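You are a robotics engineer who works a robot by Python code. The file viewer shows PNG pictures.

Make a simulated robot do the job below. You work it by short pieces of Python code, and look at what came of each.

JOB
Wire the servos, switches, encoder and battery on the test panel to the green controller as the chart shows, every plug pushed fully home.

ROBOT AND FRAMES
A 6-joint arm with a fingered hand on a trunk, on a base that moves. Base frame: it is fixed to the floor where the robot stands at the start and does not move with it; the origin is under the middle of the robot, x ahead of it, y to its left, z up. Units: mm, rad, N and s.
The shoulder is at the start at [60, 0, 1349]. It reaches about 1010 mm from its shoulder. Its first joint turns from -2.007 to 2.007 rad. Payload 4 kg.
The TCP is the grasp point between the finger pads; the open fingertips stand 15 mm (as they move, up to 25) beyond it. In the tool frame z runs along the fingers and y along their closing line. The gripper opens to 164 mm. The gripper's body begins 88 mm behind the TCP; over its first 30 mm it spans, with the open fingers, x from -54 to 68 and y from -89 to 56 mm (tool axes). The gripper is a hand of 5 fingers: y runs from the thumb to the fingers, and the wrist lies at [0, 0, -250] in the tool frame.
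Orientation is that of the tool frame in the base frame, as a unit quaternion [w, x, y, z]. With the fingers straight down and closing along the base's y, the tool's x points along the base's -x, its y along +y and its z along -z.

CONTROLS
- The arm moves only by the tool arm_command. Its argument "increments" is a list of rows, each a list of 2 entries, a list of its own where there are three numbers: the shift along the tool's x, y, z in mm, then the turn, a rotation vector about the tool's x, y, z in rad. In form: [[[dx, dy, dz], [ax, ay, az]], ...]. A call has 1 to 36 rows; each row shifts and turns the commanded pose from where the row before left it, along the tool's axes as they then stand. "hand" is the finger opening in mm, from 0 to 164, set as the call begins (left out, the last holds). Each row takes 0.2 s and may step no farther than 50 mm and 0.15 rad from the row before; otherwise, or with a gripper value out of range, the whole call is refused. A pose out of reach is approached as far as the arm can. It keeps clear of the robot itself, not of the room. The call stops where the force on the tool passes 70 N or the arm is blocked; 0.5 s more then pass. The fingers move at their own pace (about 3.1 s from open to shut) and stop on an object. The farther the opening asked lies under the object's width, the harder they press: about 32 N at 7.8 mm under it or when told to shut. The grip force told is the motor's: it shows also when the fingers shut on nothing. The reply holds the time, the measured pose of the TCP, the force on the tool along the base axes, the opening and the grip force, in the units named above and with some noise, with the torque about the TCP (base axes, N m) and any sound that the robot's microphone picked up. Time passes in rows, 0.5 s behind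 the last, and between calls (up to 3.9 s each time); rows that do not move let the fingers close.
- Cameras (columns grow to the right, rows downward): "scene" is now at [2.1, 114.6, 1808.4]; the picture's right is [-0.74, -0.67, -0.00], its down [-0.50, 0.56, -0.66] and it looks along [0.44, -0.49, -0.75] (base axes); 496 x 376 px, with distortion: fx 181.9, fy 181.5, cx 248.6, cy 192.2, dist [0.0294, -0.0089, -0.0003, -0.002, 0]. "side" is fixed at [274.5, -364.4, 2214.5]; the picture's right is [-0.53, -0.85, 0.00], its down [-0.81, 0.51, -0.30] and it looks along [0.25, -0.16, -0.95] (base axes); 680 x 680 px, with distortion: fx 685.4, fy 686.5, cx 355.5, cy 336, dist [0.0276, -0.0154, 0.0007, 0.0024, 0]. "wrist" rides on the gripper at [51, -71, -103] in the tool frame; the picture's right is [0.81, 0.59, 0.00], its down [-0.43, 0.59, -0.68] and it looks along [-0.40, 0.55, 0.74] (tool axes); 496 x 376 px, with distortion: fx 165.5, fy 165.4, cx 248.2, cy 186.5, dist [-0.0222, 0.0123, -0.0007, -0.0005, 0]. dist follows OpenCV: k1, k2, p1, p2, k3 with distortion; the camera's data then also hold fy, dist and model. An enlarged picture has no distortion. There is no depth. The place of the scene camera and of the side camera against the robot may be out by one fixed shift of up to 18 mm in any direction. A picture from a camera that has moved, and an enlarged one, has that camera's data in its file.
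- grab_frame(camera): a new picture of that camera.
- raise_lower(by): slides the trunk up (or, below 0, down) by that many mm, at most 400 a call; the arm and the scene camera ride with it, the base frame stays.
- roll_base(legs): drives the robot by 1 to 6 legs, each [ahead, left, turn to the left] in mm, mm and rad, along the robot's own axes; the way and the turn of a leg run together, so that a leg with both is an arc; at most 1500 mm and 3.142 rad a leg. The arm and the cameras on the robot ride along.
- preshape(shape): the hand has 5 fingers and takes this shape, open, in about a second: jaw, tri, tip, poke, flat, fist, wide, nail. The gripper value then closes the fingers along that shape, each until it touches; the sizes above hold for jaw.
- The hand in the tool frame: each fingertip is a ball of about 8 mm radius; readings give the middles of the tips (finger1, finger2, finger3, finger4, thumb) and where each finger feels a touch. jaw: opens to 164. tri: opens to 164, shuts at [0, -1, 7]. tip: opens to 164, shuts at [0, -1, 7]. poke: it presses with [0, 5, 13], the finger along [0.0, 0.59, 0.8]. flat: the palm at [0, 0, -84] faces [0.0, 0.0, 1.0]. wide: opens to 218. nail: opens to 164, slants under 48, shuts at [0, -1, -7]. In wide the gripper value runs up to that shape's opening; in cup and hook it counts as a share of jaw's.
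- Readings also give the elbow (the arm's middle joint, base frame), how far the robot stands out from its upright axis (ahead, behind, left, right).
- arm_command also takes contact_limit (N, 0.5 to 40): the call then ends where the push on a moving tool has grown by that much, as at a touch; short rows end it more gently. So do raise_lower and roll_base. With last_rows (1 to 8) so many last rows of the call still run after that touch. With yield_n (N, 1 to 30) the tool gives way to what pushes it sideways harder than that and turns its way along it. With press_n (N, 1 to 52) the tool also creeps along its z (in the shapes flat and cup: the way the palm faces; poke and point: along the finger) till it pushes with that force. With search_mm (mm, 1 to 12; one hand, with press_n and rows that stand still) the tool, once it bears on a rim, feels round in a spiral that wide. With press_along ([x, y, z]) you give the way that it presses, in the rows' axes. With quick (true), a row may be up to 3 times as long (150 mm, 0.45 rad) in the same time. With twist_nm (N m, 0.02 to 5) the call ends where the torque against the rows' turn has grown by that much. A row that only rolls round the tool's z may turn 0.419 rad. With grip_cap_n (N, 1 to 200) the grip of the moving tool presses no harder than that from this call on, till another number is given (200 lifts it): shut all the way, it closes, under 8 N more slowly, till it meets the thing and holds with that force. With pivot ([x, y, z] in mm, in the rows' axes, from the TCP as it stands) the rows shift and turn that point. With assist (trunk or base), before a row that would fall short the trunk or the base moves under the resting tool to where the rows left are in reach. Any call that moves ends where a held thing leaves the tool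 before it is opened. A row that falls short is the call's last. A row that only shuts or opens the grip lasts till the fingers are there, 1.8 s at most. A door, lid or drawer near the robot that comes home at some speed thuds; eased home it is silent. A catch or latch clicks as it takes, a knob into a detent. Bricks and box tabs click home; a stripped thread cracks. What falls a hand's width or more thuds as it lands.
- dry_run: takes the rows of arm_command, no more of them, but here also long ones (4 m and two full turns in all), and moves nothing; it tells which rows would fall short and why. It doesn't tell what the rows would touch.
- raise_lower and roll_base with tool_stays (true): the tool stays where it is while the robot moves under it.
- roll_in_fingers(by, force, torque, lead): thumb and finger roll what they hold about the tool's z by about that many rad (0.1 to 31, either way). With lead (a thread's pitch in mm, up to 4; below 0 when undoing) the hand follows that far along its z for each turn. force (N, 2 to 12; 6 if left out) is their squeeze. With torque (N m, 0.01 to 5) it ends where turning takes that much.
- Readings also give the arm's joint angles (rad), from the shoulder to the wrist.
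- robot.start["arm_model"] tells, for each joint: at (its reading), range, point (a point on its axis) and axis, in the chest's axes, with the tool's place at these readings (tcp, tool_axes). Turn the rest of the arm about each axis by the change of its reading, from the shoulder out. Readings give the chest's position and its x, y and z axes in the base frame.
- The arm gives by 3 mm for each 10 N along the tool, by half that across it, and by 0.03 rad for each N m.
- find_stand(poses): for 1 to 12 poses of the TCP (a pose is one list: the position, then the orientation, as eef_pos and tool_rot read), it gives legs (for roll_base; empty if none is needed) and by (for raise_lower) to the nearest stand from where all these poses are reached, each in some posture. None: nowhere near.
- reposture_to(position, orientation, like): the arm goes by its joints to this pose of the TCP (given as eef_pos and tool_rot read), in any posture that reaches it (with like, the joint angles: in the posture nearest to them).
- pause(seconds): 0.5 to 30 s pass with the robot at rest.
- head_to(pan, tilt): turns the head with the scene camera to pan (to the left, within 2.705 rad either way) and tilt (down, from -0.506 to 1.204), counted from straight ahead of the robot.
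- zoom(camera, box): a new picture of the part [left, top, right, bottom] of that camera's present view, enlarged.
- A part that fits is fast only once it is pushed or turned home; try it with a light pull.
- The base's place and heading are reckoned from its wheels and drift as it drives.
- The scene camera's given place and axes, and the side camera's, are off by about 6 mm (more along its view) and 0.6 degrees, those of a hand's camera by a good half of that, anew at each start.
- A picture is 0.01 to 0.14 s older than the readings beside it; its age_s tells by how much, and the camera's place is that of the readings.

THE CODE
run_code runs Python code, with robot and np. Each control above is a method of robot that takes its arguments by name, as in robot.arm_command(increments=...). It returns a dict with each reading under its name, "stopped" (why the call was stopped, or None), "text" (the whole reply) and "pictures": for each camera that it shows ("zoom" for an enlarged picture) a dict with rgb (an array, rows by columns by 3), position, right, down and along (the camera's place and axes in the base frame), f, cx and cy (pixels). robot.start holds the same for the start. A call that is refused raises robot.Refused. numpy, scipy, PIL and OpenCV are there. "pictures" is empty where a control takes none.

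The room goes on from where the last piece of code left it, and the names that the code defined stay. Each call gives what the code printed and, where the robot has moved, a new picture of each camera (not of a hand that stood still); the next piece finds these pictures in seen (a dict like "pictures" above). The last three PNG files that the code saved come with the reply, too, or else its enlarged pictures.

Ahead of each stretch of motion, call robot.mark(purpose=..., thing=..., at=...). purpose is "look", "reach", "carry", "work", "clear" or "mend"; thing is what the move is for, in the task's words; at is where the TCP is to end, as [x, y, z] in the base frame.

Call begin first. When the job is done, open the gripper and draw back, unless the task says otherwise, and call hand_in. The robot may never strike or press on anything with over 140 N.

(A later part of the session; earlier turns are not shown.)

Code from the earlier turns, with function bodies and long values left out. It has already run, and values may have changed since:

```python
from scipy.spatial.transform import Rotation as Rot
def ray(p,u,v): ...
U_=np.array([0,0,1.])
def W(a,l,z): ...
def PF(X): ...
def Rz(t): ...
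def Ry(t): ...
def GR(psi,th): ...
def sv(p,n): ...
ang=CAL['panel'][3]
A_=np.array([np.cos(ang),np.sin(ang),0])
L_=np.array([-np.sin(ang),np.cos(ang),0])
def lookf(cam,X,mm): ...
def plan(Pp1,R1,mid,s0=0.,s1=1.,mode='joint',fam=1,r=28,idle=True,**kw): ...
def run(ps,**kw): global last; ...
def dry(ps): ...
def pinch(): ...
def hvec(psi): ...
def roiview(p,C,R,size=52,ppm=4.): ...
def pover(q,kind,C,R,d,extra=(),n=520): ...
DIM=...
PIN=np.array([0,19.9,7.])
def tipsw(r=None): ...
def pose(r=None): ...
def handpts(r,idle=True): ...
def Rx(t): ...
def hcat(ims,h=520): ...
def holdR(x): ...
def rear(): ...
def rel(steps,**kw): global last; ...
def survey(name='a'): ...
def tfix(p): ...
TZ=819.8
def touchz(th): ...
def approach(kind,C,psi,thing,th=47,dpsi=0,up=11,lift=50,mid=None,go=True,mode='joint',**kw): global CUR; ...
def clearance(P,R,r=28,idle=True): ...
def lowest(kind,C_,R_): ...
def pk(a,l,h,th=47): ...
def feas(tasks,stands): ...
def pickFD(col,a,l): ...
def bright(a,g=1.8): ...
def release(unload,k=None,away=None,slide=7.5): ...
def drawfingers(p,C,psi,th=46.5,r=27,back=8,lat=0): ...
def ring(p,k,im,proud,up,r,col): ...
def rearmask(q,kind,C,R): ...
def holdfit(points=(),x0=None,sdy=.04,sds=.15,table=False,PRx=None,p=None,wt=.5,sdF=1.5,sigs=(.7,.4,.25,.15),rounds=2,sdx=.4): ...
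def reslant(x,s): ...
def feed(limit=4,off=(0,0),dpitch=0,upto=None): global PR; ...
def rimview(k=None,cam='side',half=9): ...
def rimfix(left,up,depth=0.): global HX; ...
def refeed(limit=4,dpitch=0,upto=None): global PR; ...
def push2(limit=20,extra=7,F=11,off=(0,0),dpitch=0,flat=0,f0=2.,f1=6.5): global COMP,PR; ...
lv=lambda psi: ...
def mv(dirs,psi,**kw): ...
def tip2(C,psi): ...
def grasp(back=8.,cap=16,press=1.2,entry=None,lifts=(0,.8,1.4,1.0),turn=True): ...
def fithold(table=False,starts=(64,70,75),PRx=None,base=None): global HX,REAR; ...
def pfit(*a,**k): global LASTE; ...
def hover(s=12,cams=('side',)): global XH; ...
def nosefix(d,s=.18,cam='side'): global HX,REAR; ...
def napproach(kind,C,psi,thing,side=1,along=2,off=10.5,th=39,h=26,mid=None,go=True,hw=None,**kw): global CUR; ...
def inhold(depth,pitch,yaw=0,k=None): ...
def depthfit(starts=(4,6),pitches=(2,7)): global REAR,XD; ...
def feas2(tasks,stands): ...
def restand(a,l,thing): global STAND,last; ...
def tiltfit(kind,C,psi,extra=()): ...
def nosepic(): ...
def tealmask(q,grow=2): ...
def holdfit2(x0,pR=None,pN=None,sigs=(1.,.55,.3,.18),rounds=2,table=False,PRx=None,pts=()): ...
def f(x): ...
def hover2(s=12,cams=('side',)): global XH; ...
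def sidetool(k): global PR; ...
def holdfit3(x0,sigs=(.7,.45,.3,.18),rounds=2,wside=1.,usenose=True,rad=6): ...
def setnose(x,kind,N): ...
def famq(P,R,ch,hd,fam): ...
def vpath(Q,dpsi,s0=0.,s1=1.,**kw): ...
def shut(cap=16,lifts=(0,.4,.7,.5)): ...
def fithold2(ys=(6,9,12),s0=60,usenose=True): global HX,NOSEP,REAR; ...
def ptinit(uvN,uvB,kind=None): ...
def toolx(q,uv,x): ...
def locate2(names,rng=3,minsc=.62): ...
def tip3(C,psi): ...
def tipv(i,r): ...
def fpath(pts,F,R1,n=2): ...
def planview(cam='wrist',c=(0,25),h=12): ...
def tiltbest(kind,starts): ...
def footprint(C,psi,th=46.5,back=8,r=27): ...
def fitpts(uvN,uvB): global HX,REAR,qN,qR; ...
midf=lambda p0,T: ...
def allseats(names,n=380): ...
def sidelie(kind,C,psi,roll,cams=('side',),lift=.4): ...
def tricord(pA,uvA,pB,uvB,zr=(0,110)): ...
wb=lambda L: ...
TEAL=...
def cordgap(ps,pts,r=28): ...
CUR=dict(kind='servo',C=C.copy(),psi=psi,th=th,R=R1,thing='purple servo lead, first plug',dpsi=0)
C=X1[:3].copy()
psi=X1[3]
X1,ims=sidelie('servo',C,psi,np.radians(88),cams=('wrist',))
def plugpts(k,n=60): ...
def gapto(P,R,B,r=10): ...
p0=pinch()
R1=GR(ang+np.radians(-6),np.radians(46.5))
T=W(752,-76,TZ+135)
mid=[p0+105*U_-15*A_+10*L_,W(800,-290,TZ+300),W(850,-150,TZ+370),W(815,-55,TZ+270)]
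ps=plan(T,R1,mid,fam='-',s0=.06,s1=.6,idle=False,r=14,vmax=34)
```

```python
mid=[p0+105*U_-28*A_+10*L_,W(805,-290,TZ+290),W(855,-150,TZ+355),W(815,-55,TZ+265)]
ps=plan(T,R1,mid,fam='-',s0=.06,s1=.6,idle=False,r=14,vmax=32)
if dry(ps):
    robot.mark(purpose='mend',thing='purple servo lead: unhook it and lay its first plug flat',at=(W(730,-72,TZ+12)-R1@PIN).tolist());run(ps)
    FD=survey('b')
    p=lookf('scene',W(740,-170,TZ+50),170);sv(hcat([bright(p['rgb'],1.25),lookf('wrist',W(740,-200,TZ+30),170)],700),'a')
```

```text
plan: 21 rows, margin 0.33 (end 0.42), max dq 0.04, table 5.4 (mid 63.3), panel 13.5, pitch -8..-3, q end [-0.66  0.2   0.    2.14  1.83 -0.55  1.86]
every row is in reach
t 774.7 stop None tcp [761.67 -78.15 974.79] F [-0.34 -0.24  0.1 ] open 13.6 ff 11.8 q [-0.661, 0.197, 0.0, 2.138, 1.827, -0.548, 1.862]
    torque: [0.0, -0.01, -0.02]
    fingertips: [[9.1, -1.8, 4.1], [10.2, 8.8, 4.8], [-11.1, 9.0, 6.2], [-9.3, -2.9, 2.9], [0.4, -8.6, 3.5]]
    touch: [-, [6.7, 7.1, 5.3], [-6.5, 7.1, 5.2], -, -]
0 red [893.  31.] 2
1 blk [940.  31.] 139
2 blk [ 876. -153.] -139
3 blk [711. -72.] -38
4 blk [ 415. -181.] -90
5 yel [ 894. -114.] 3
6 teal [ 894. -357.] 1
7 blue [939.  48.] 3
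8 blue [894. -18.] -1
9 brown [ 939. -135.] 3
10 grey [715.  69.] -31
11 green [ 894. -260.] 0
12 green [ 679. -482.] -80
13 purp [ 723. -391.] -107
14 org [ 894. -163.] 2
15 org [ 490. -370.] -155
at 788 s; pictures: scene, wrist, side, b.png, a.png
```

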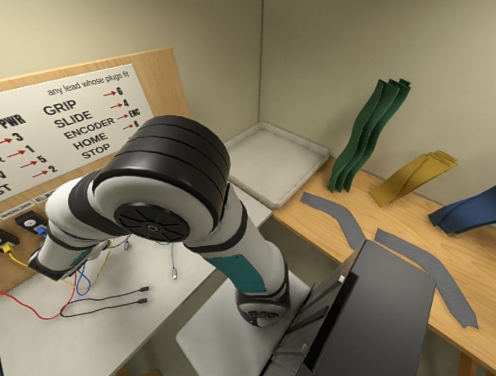

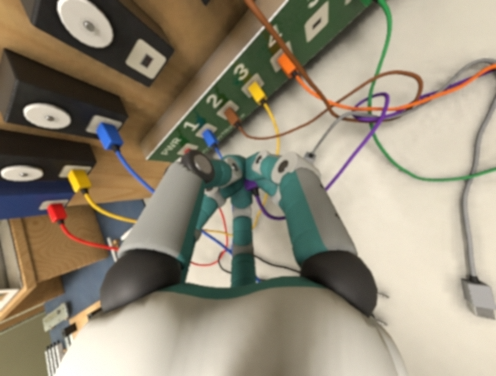

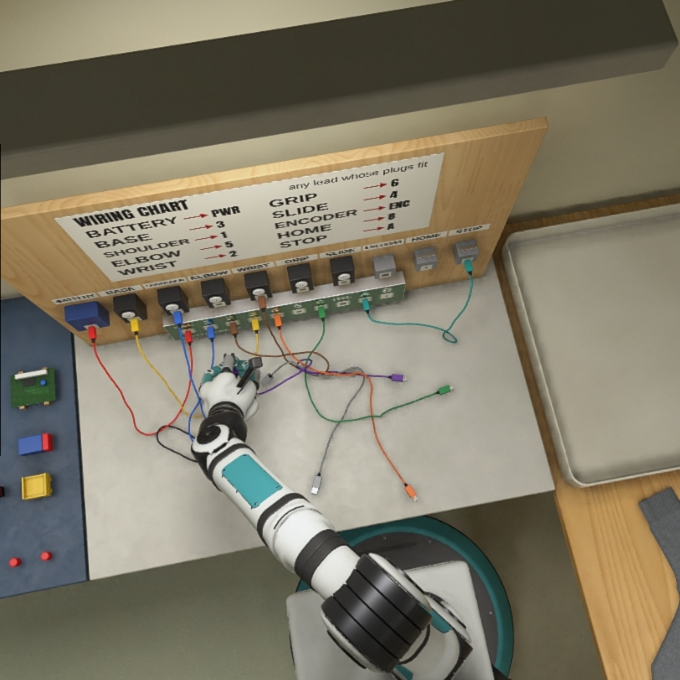

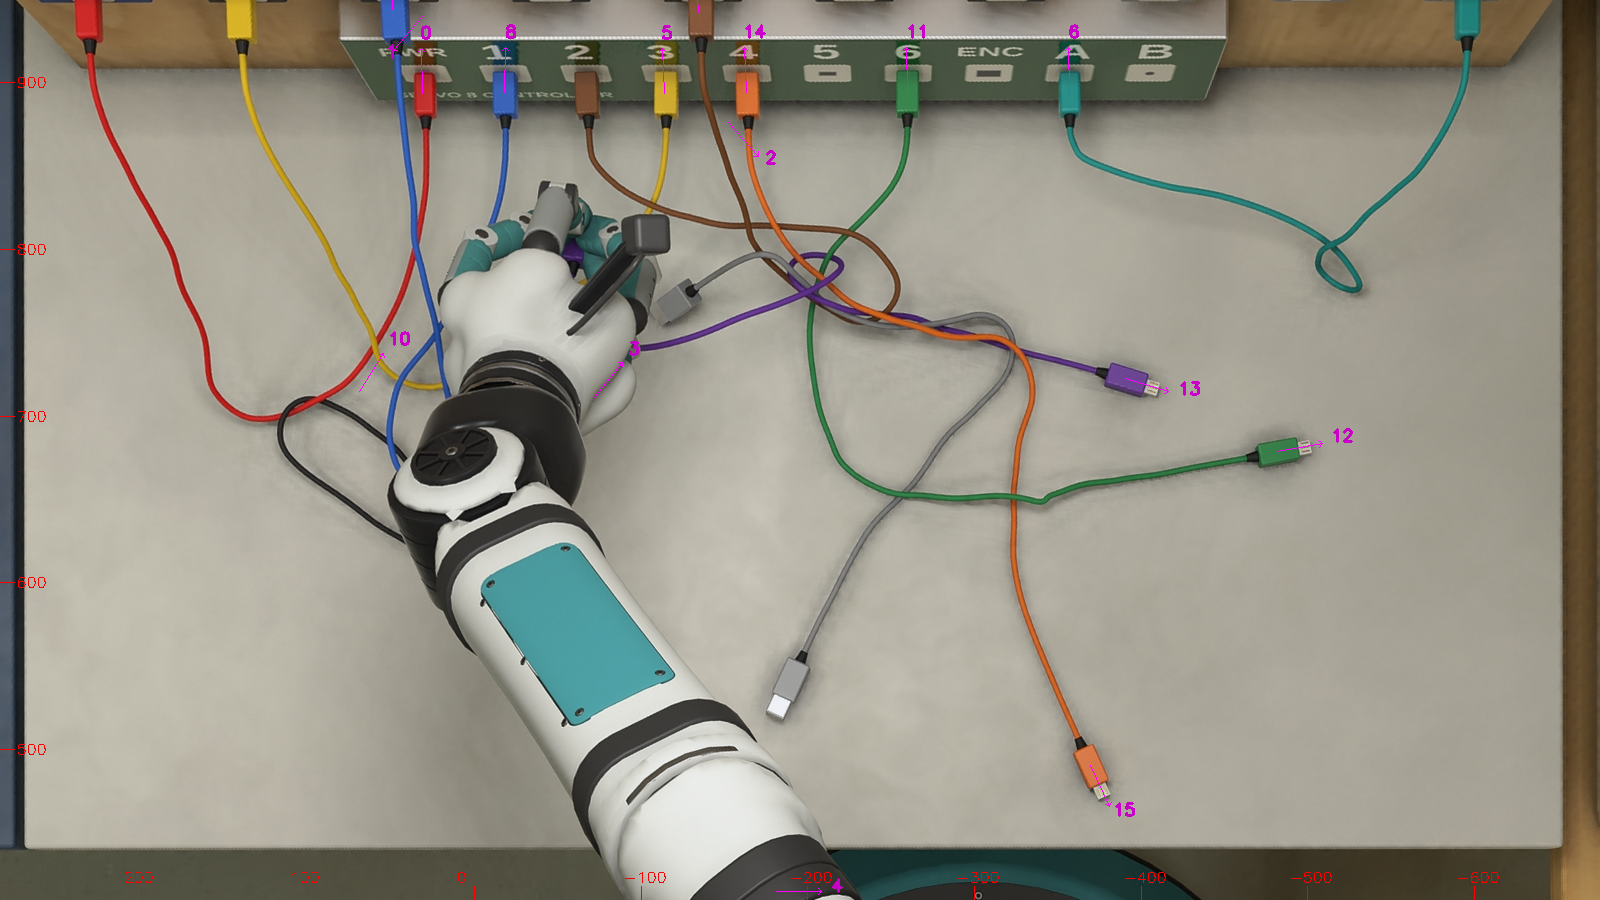

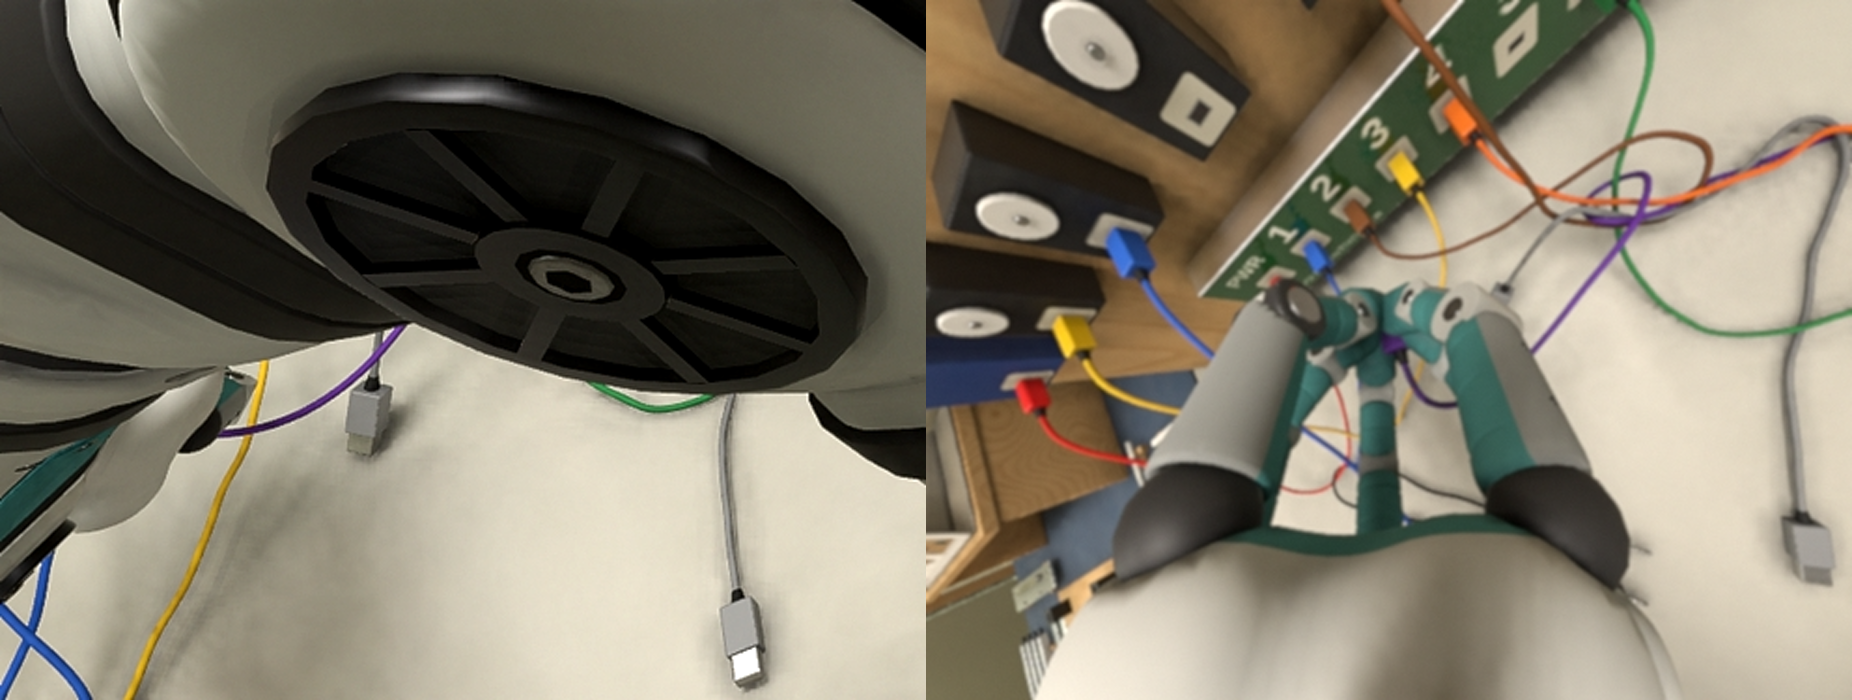

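```python
REAR=rear();pN=nosepic();best=None
for s0 in (52,60):
    x,ims=holdfit2(np.array([0,7.5,13,np.pi/2,np.radians(s0),0]),REAR,None,sigs=(1.,.55,.3,.18)) if False else (None,None)
qR=tfix(REAR)
m=lambda x:(x[:3],holdR(x),DIM['servo'])
def rv(p,C_,R_):
    q=roiview(p,C_-R_[:,0]*18,R_,size=22,ppm=9);q['ok']&=~tealmask(q,1);return q
for s0 in (50,60):
    x=np.array([0,7.5,13,np.pi/2,np.radians(s0),0])
    for sg in ((1.2,.7),(.5,.3,.18)): x,e,s_,Qs=pfit('servo',[(qR,(),.5)],m,x,[1,5,5,.05,.15,.05],sigs=sg,mean=np.r_[0,x[1:3],np.pi/2,x[4],0],rv=rv)
    print(x[:3],np.degrees(x[3:]),e)
    if best is None or e[0][1]<best[0]: best=(e[0][1],x,pover(Qs[0],'servo',*m(x),n=500))
HS=best[1];sv(best[2],'a')
def laypose(beta,rho,h=-6):
    Rp=Rz(ang+np.radians(h))@Ry(np.radians(beta))@Rx(np.radians(90-rho));R=Rp@holdR(HS).T;return Rp,R
for rho in (55,65,75,85):
    o=[]
    for beta in (10,20,30,40):
        Rp,R=laypose(beta,rho);lp=lowest('servo',R@HS[:3],Rp);o.append([round(float(((H[:,:3]@R.T)[:,2]-H[:,3]).min()-lp),1) for H in (handpts(13,False),handpts(20,False))])
    print(rho,o)
```

```text
[ 0.31  8.27 11.98] [91.85 62.01 -0.52] [(5148, 0.252)]
[-0.03  9.   12.4 ] [91.49 64.55  0.48] [(5130, 0.261)]
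55 [[-19.3, -20.6], [-8.9, -11.8], [-3.6, -6.0], [1.3, -0.9]]
65 [[-23.7, -24.9], [-14.5, -17.3], [-9.5, -12.5], [-4.0, -6.7]]
75 [[-35.0, -36.4], [-25.3, -26.7], [-15.0, -18.5], [-8.9, -11.9]]
85 [[-45.4, -46.9], [-35.2, -36.7], [-23.3, -24.7], [-13.2, -16.6]]
at 790 s; pictures: a.png
```

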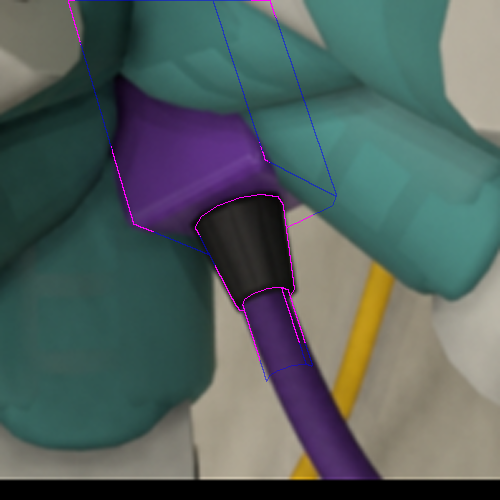

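```python
th=np.radians(52);R1=GR(ang,th);G=W(712,-88,0);G[2]=touchz(th)+1.0
print('plug low',lowest('servo',G-R1@PIN+R1@HS[:3],R1@holdR(HS))-TZ,'hand',clearance(G-R1@PIN,R1,18,False))
G[2]-=min(0,lowest('servo',G-R1@PIN+R1@HS[:3],R1@holdR(HS))-TZ)*.7
p0=pinch();ps=plan(G,R1,[p0+(G-p0)*np.array([.9,.9,.35]),G+22*U_],fam='-',s1=.6,idle=False,r=14,vmax=22)
if dry(ps):
    robot.mark(purpose='mend',thing='purple servo lead: set its first plug down',at=(G-R1@PIN).tolist());run(ps)
    FD=survey('b');sv(hcat([rear(),lookf('wrist',G,70)],600),'a')
```

```text
plug low 10.370685181873682 hand (4.294537782564248, 104.5968986400047)
plan: 9 rows, margin 0.20 (end 0.21), max dq 0.02, table 5.8 (mid 13.4), panel 84.8, pitch -3..2, q end [-0.7   0.41  0.    2.36  0.98 -0.65  2.75]
every row is in reach
t 794.5 stop None tcp [718.11 -86.86 851.74] F [ 0.07 -0.19 -0.5 ] open 13.6 ff 12.2 q [-0.698, 0.414, 0.0, 2.354, 0.977, -0.654, 2.751]
    torque: [0.02, -0.02, 0.0]
    fingertips: [[9.1, -1.8, 4.1], [10.2, 8.8, 4.8], [-11.1, 9.0, 6.2], [-9.3, -2.9, 2.9], [0.4, -8.6, 3.5]]
    touch: [-, [7.2, 7.3, 5.1], [-7.4, 7.0, 5.6], -, -]
0 red [893.  31.] 1
1 blk [940.  31.] 144
2 blk [ 876. -153.] -138
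3 blk [702. -53.] -39
4 blk [592. -71.] -111
5 teal [ 895. -357.] 3
6 blue [939.  48.] 3
7 blue [894. -18.] -1
8 brown [ 939. -135.] 7
9 grey [422. -97.] 43
10 grey [ 417. -206.] 105
11 green [ 895. -260.] 0
12 green [ 679. -482.] -80
13 purp [ 723. -391.] -106
14 org [ 894. -163.] 1
15 org [ 490. -370.] -155
at 807 s; pictures: scene, wrist, side, b.png, a.png
```

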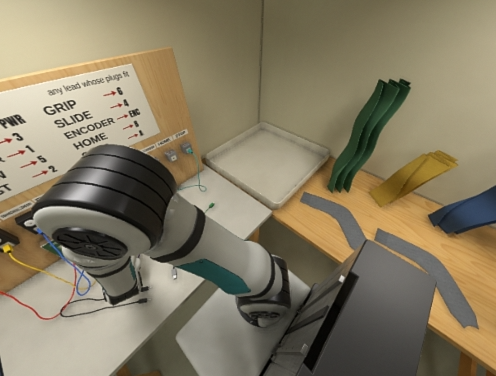

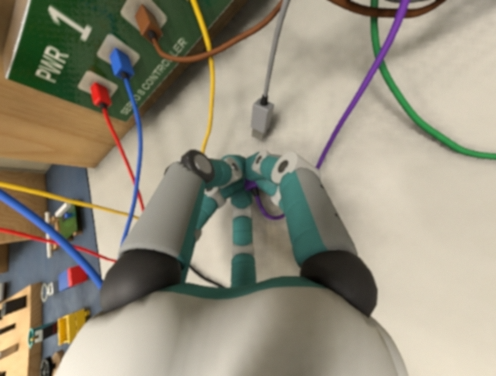

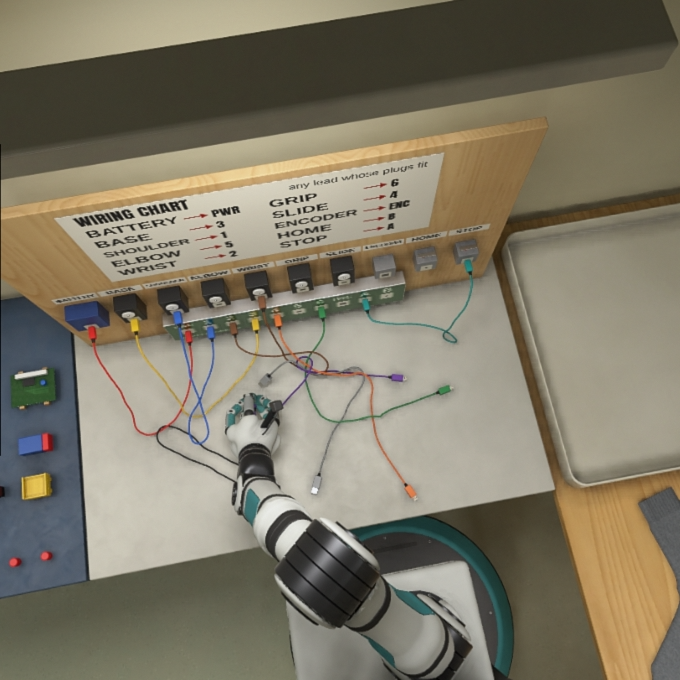

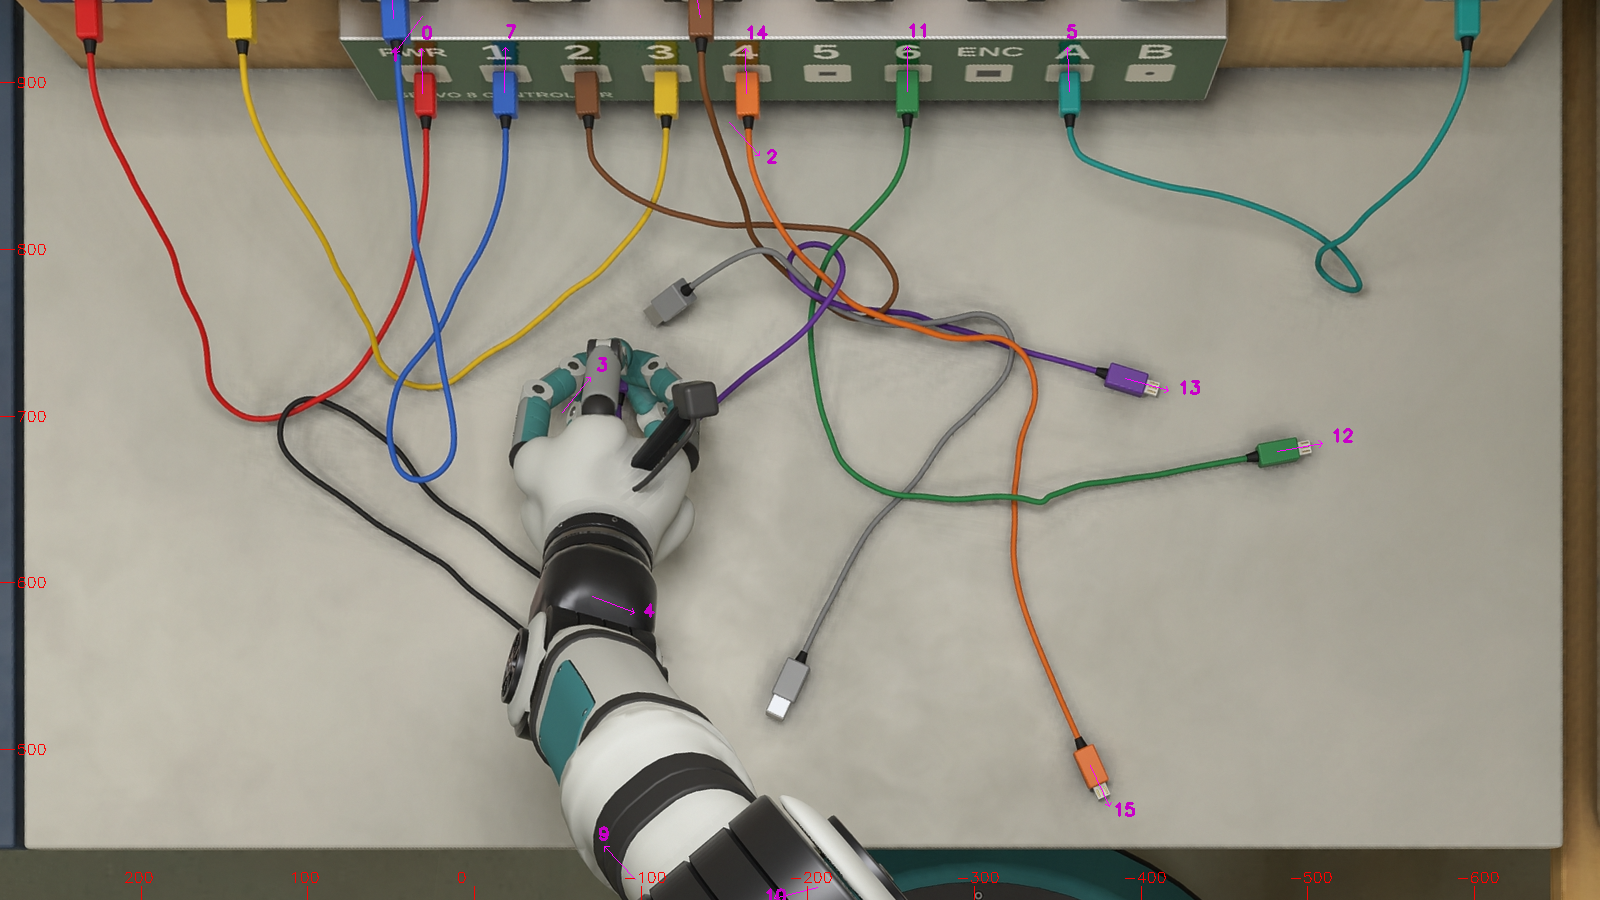

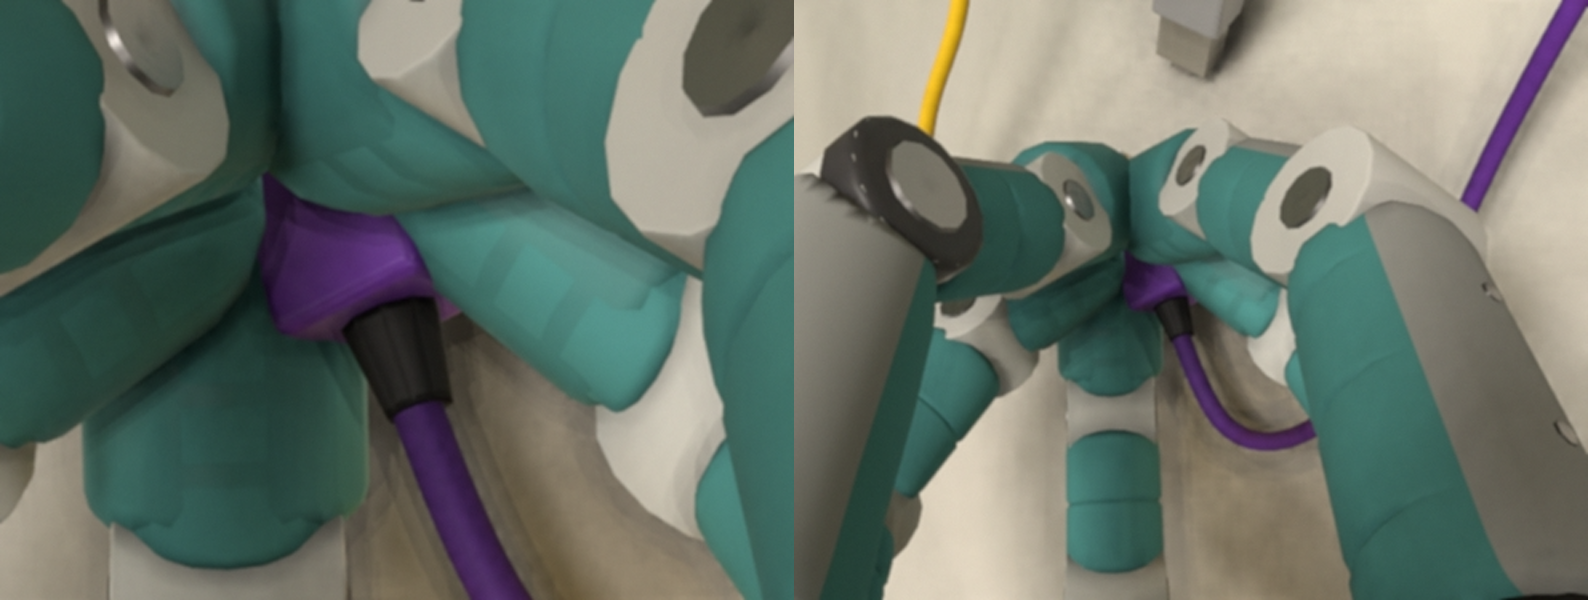

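```python
th=np.radians(45);R1=GR(ang,th);G=W(712,-88,0);G[2]=touchz(th)+.8
print('plug low',lowest('servo',G-R1@PIN+R1@HS[:3],R1@holdR(HS))-TZ)
p0=pinch();R0=pose()[1];w=Rot.from_matrix(R1@R0.T).as_rotvec()
ps=[]
for u in (.45,.8,1):
    R=Rot.from_rotvec(w*u).as_matrix()@R0;ps.append((p0+(G-p0)*u-R@PIN,R))
run(ps)
robot.mark(purpose='clear',thing='purple servo lead, first plug',at=(pose()[0]+70*U_).tolist())
rel([(0,0,0),(0,0,0),(0,0,.5),(0,0,3),(0,0,8)],hand=38,grip_cap_n=16)
sv(hcat([lookf('wrist',G,50)],600),'a')
```

```text
plug low 5.177305361042272
t 809.8 stop None tcp [721.05 -89.6  849.43] F [-0.34  0.62  0.7 ] open 13.6 ff 11.8 q [-0.656, 0.382, 0.0, 2.306, 1.157, -0.492, 2.536]
    torque: [-0.01, 0.01, 0.02]
    fingertips: [[9.1, -1.8, 4.1], [10.2, 8.8, 4.8], [-11.1, 9.0, 6.2], [-9.3, -2.9, 2.9], [0.4, -8.6, 3.5]]
    touch: [-, [6.7, 7.1, 4.2], [-7.1, 6.7, 5.3], -, -]
t 812.5 stop None tcp [721.16 -88.25 861.84] F [-0.12 -0.8   0.8 ] open 38.6 ff 0.1 q [-0.658, 0.351, 0.0, 2.306, 1.213, -0.482, 2.473]
    torque: [0.02, 0.01, 0.02]
    fingertips: [[25.7, -9.3, 7.5], [15.8, 22.3, 7.0], [-16.0, 21.9, 7.3], [-24.9, -8.4, 7.0], [0.0, -27.1, 5.5]]
at 813 s; pictures: scene, wrist, side, a.png
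```

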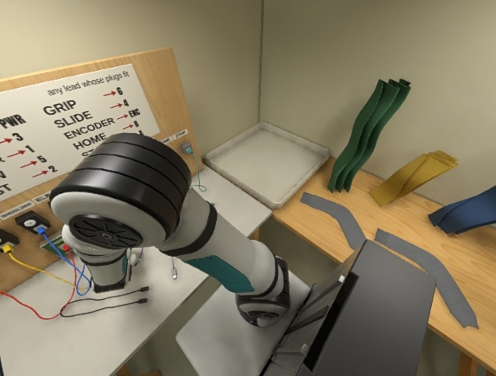

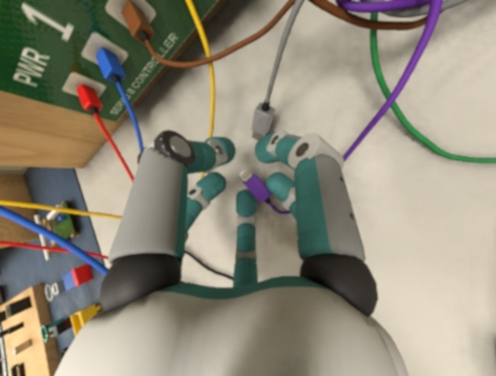

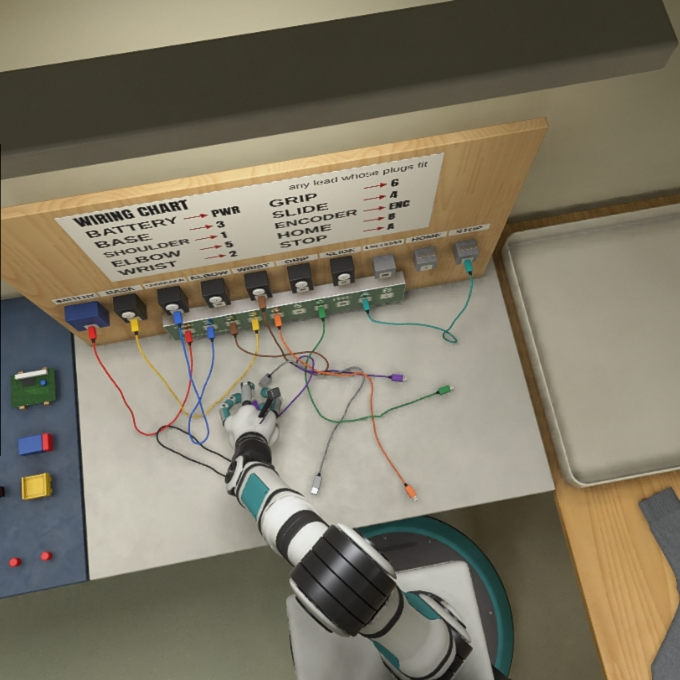

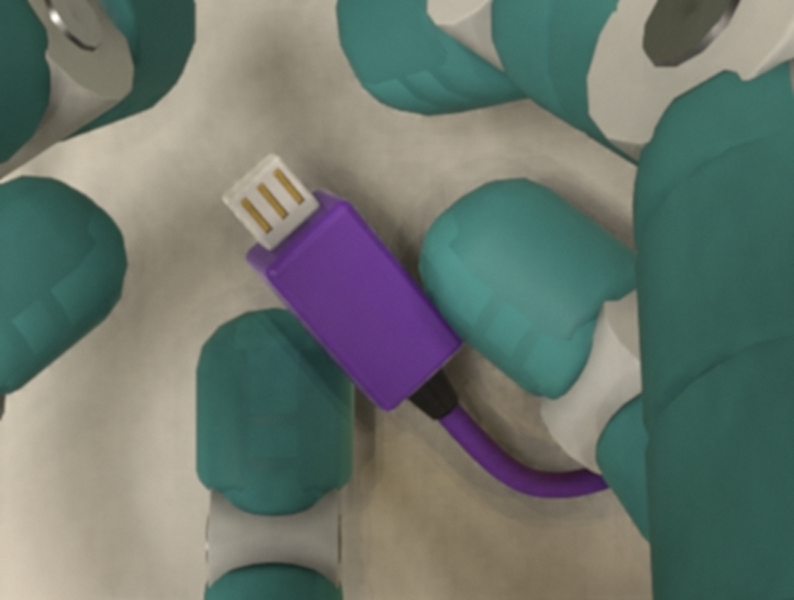

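```python
m=lambda x:(x[:3],Rz(x[3])@Ry(x[4])@Rx(x[5]),DIM['servo'])
pW=lookf('wrist',G+10*U_,40);out=[]
for z0,p0_,h0 in ((20,-30,18),(26,-40,22),(12,-15,15)):
    c,d=ray(pW,*(np.array([355,295])/1.6)) if False else (None,None)
pW=lookf('wrist',G,50);c,d=ray(pW,355/1.6,300/1.6)
for z0,p0_,h0,r0 in ((18,-30,18,15),(24,-40,22,20),(12,-15,15,15)):
    X=c+d*(TZ+z0-c[2])/d[2]
    x,e,sd,Qs=pfit('servo',[(pW,(),1.)],m,[*X,ang+np.radians(h0),np.radians(p0_),np.radians(r0)],[8,8,8,.4,.5,.5],sigs=(2,1.2,.7,.4,.25,.2))
    print(PF(x[:3])-[0,0,TZ],np.degrees([x[3]-ang,x[4],x[5]]),e,'low',lowest('servo',*m(x)[:2])-TZ);out.append((e[0][1],x,pover(Qs[0],'servo',*m(x),n=500)))
out.sort(key=lambda o:o[0]);X1=out[0][1];print((tipsw()-X1[:3])@m(X1)[1])
sv(hcat([out[0][2],lookf('side',G,60)],600),'a')
```

```text
[713.23 -87.2   21.6 ] [ 10.78 -14.72  24.68] [(8771, 0.241)] low 11.452793511229856
[713.05 -87.54  22.45] [ 10.76 -15.09  25.41] [(7757, 0.235)] low 12.205401259719906
[713.6  -86.6   20.31] [  9.65 -17.64  26.13] [(10354, 0.23)] low 9.636368016359938
[[ 20.85 -19.4   29.1 ]
 [ -5.6  -13.71  10.  ]
 [ -0.03  13.55  -5.42]
 [ 27.93  24.31   4.58]
 [ 39.73   5.46  26.43]]
at 813 s; pictures: a.png
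```

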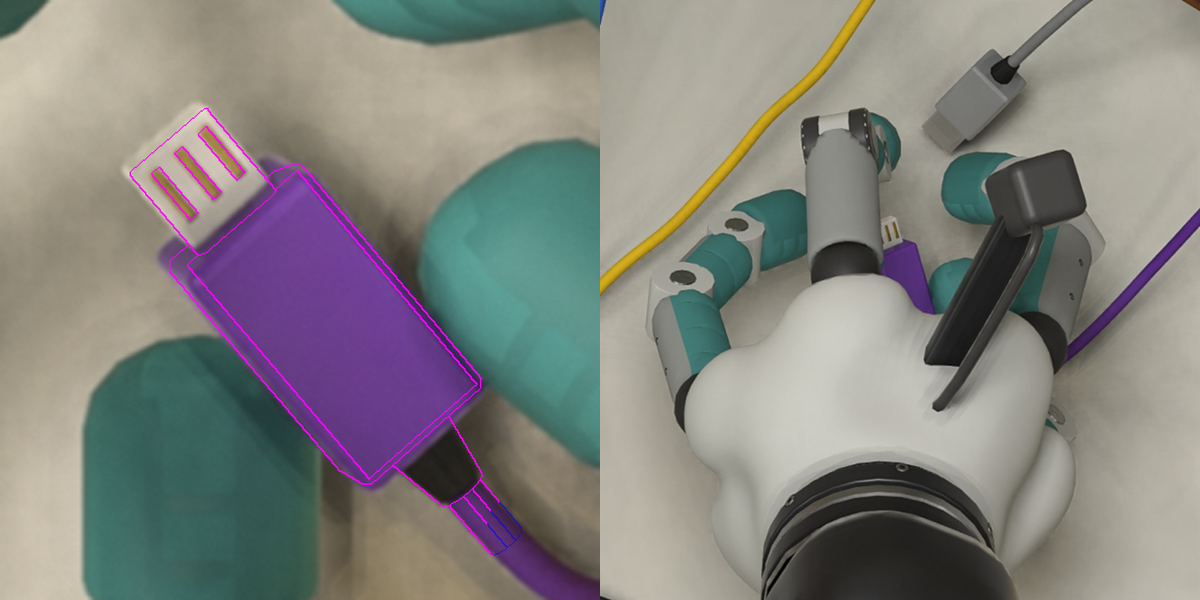

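```python
robot.mark(purpose='mend',thing='purple servo lead: lay its first plug flat',at=(pose()[0]-12*U_).tolist())
rel([(0,0,-5),(0,0,-4.5),(0,0,-2.5)])
robot.mark(purpose='clear',thing='purple servo lead, first plug',at=(pose()[0]+25*U_).tolist())
rel([(0,1,0),(0,2,1),(0,2,1),(0,1,4),(0,0,8),(0,0,10)],hand=52)
x,ims=sidelie('servo',W(716,-84,TZ+5.5),ang+np.radians(15),0,cams=('wrist',));X1=x
sv(hcat(ims+[lookf('wrist',G,70)],600),'a')
```

```text
t 813.5 stop None tcp [721.2  -89.06 849.39] F [ 0.76 -0.03  0.1 ] open 38.6 ff 0.1 q [-0.658, 0.382, 0.0, 2.306, 1.157, -0.494, 2.536]
    torque: [0.0, 0.0, -0.02]
    fingertips: [[25.7, -9.3, 7.5], [15.8, 22.3, 7.0], [-16.0, 21.9, 7.3], [-24.9, -8.4, 7.0], [0.0, -27.1, 5.5]]
t 815.7 stop None tcp [721.95 -82.38 872.75] F [ 0.07 -0.19 -0.1 ] open 52.3 ff 0.0 q [-0.67, 0.326, 0.0, 2.299, 1.286, -0.476, 2.402]
    torque: [0.0, -0.03, 0.02]
    fingertips: [[31.8, -11.8, 7.2], [21.4, 27.9, 6.9], [-20.3, 27.6, 6.5], [-32.4, -10.5, 6.8], [-0.2, -34.4, 5.7]]
plug [716.27 -79.94 826.51] head, nose down, roll [26.7   3.24 11.41] [(7547, 0.037)] [0.18 0.19 0.48] [0.7  1.68 1.32]
at 818 s; pictures: scene, wrist, side, a.png
```

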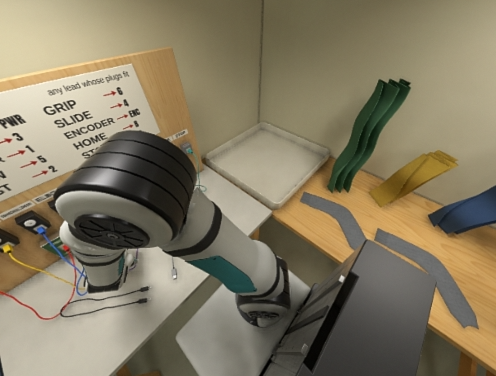

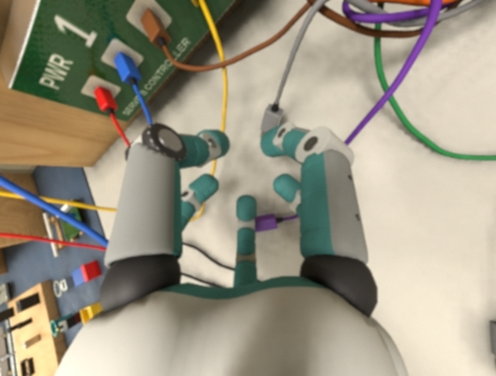

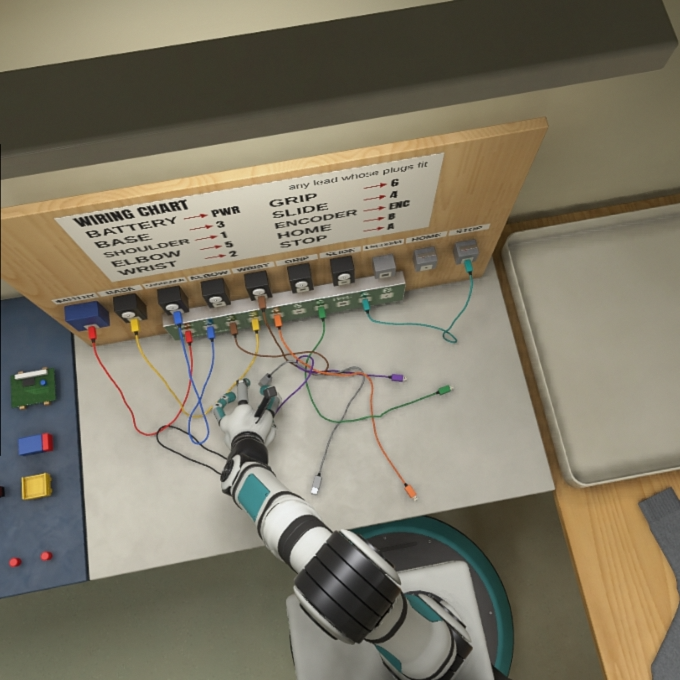

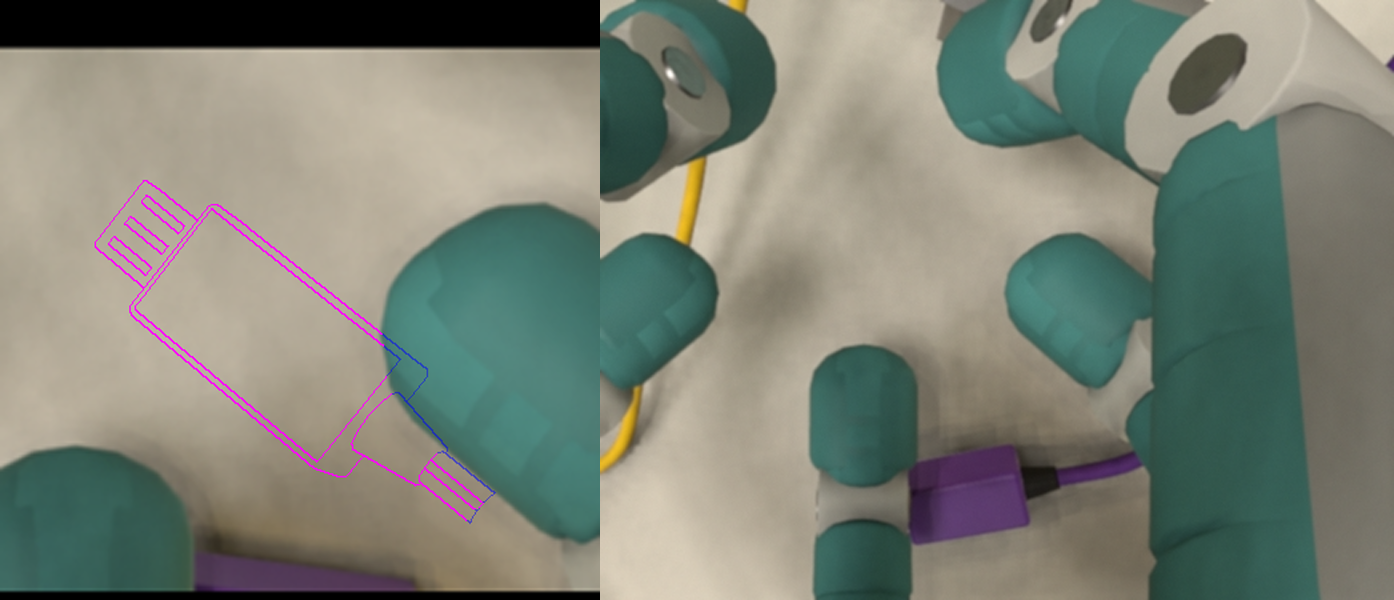

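```python
C,psi,im=pickFD('purp',723,-391)
sv(hcat([im,drawfingers(lookf('side',C,70),C,psi)],600),'a')
feas2({'p2':pk(*PF(C)[:2],np.degrees(psi-ang))},[(185,-319,1060)])
p0=pinch()
ps=approach('servo',C,psi,'purple servo lead, second plug',th=46.5,fam='-',mid=[p0+130*U_-25*A_,W(690,-330,TZ+200),C+75*U_-12*hvec(psi)],go=False,s0=.08,s1=.8)
```

```text
side fit [ 722.36 -391.1   825.5 ] -107.1 [(6298, 0.124)]
                          p2
 185  -319  1060   0.16/ 0.16
plan: 21 rows, margin 0.06 (end 0.15), max dq 0.03, table 10.7 (mid 37.4), panel 35.3, pitch -5..0, q end [-0.19  0.66  0.    1.77  2.4  -1.26  2.5 ]
every row is in reach
at 818 s; pictures: scene, wrist, side, a.png
```

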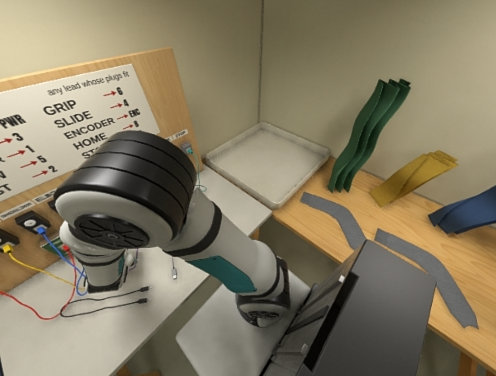

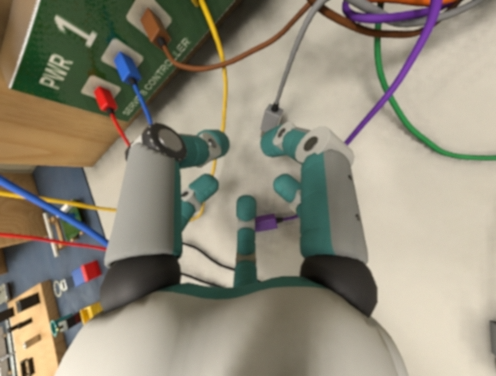

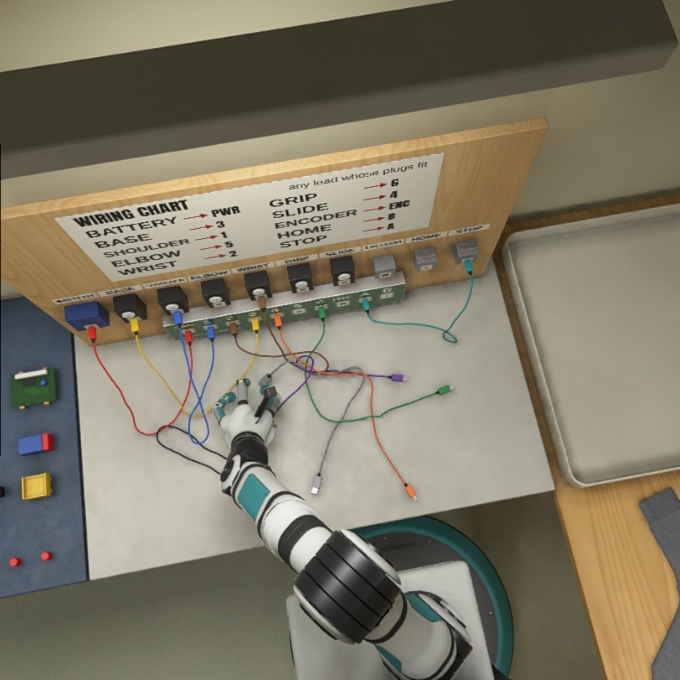

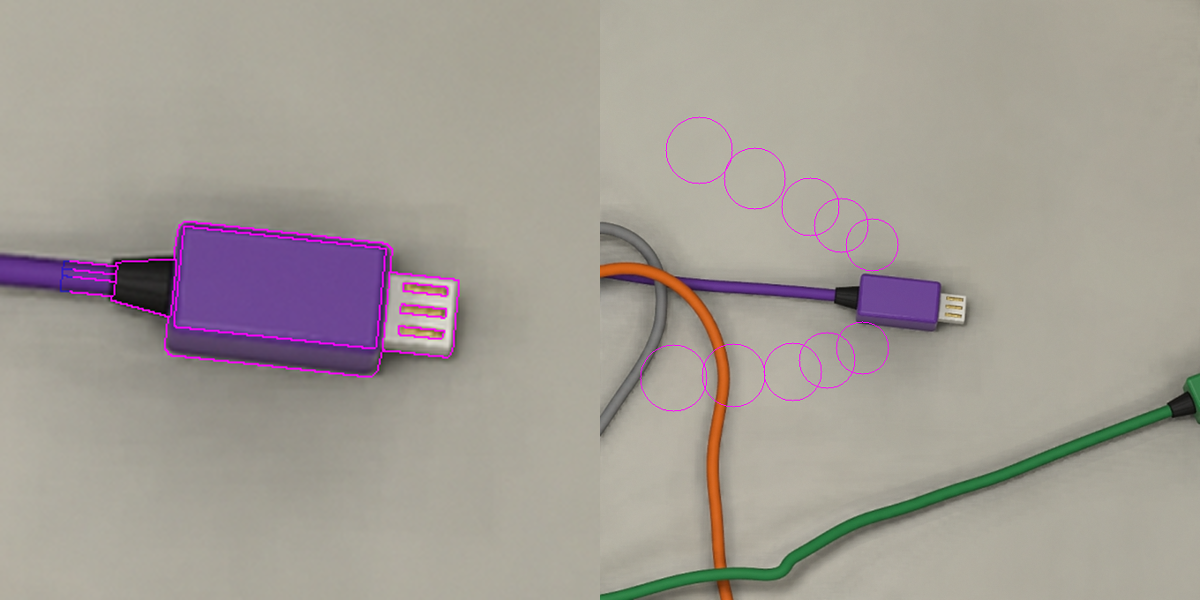

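```python
ps=approach('servo',C,psi,'purple servo lead, second plug',th=46.5,fam='-',mid=[p0+130*U_-25*A_,W(690,-330,TZ+200),C+75*U_-12*hvec(psi)],go=True,s0=.08,s1=.87)
x,im=tiltfit('servo',CUR['C'],CUR['psi']);CUR.update(C=x[:3],psi=x[3])
sv(hcat([im,footprint(x[:3],x[3])],600),'a');FD=survey('b')
```

```text
plan: 21 rows, margin 0.10 (end 0.15), max dq 0.03, table 10.7 (mid 37.4), panel 35.3, pitch -5..0, q end [-0.19  0.66  0.    1.77  2.4  -1.26  2.5 ]
every row is in reach
t 823.1 stop None tcp [ 721.87 -391.    858.45] F [-0.19 -0.07 -1.  ] open 37.7 ff 0.1 q [-0.19, 0.665, 0.0, 1.773, 2.407, -1.262, 2.499]
    torque: [0.0, -0.01, 0.0]
    fingertips: [[25.0, -8.3, 6.7], [16.1, 22.5, 6.8], [-15.9, 21.9, 5.6], [-24.9, -8.1, 6.9], [0.1, -26.7, 6.7]]
plug [ 722.5  -388.65  825.5 ] -107.1 [(5903, 0.116)]
f2 [ -8.11 -16.06  11.97] f3 [-8.55 15.95 13.16] pinch [-6.21  0.05 13.65]
plug [ 722.37 -388.44  826.1 ] head, nose down, roll [-106.86    0.59    1.17] [(5958, 0.125)] [0.03 0.04 0.1 ] [0.12 0.29 0.41]
f2 [ -8.01 -15.83  11.37] f3 [-8.32 16.17 12.56] pinch [-6.04  0.26 13.04]
0 red [893.  31.] 2
1 blk [ 876. -153.] -136
2 blk [ 580. -331.] -90
3 blk [ 576. -301.] -80
4 blk [571. -91.] -122
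5 blk [ 571. -271.] -80
6 blk [ 566. -241.] 102
7 blk [ 552. -337.] -66
8 blk [ 540. -200.] 157
9 blk [ 544. -308.] 102
10 blk [542. -71.] -122
11 blk [ 537. -278.] 101
12 blk [ 531. -248.] 100
13 yel [ 894. -114.] 3
14 teal [ 895. -357.] 2
15 blue [939.  49.] 4
16 blue [894. -18.] 0
17 brown [ 939. -135.] 5
18 grey [ 562. -273.] 98
19 grey [ 557. -243.] 100
20 grey [ 546. -277.] 103
21 green [ 895. -260.] 0
22 green [ 679. -482.] -80
23 purp [678. -65.] 74
24 org [ 894. -163.] 1
at 823 s; pictures: scene, wrist, side, a.png, b.png
```

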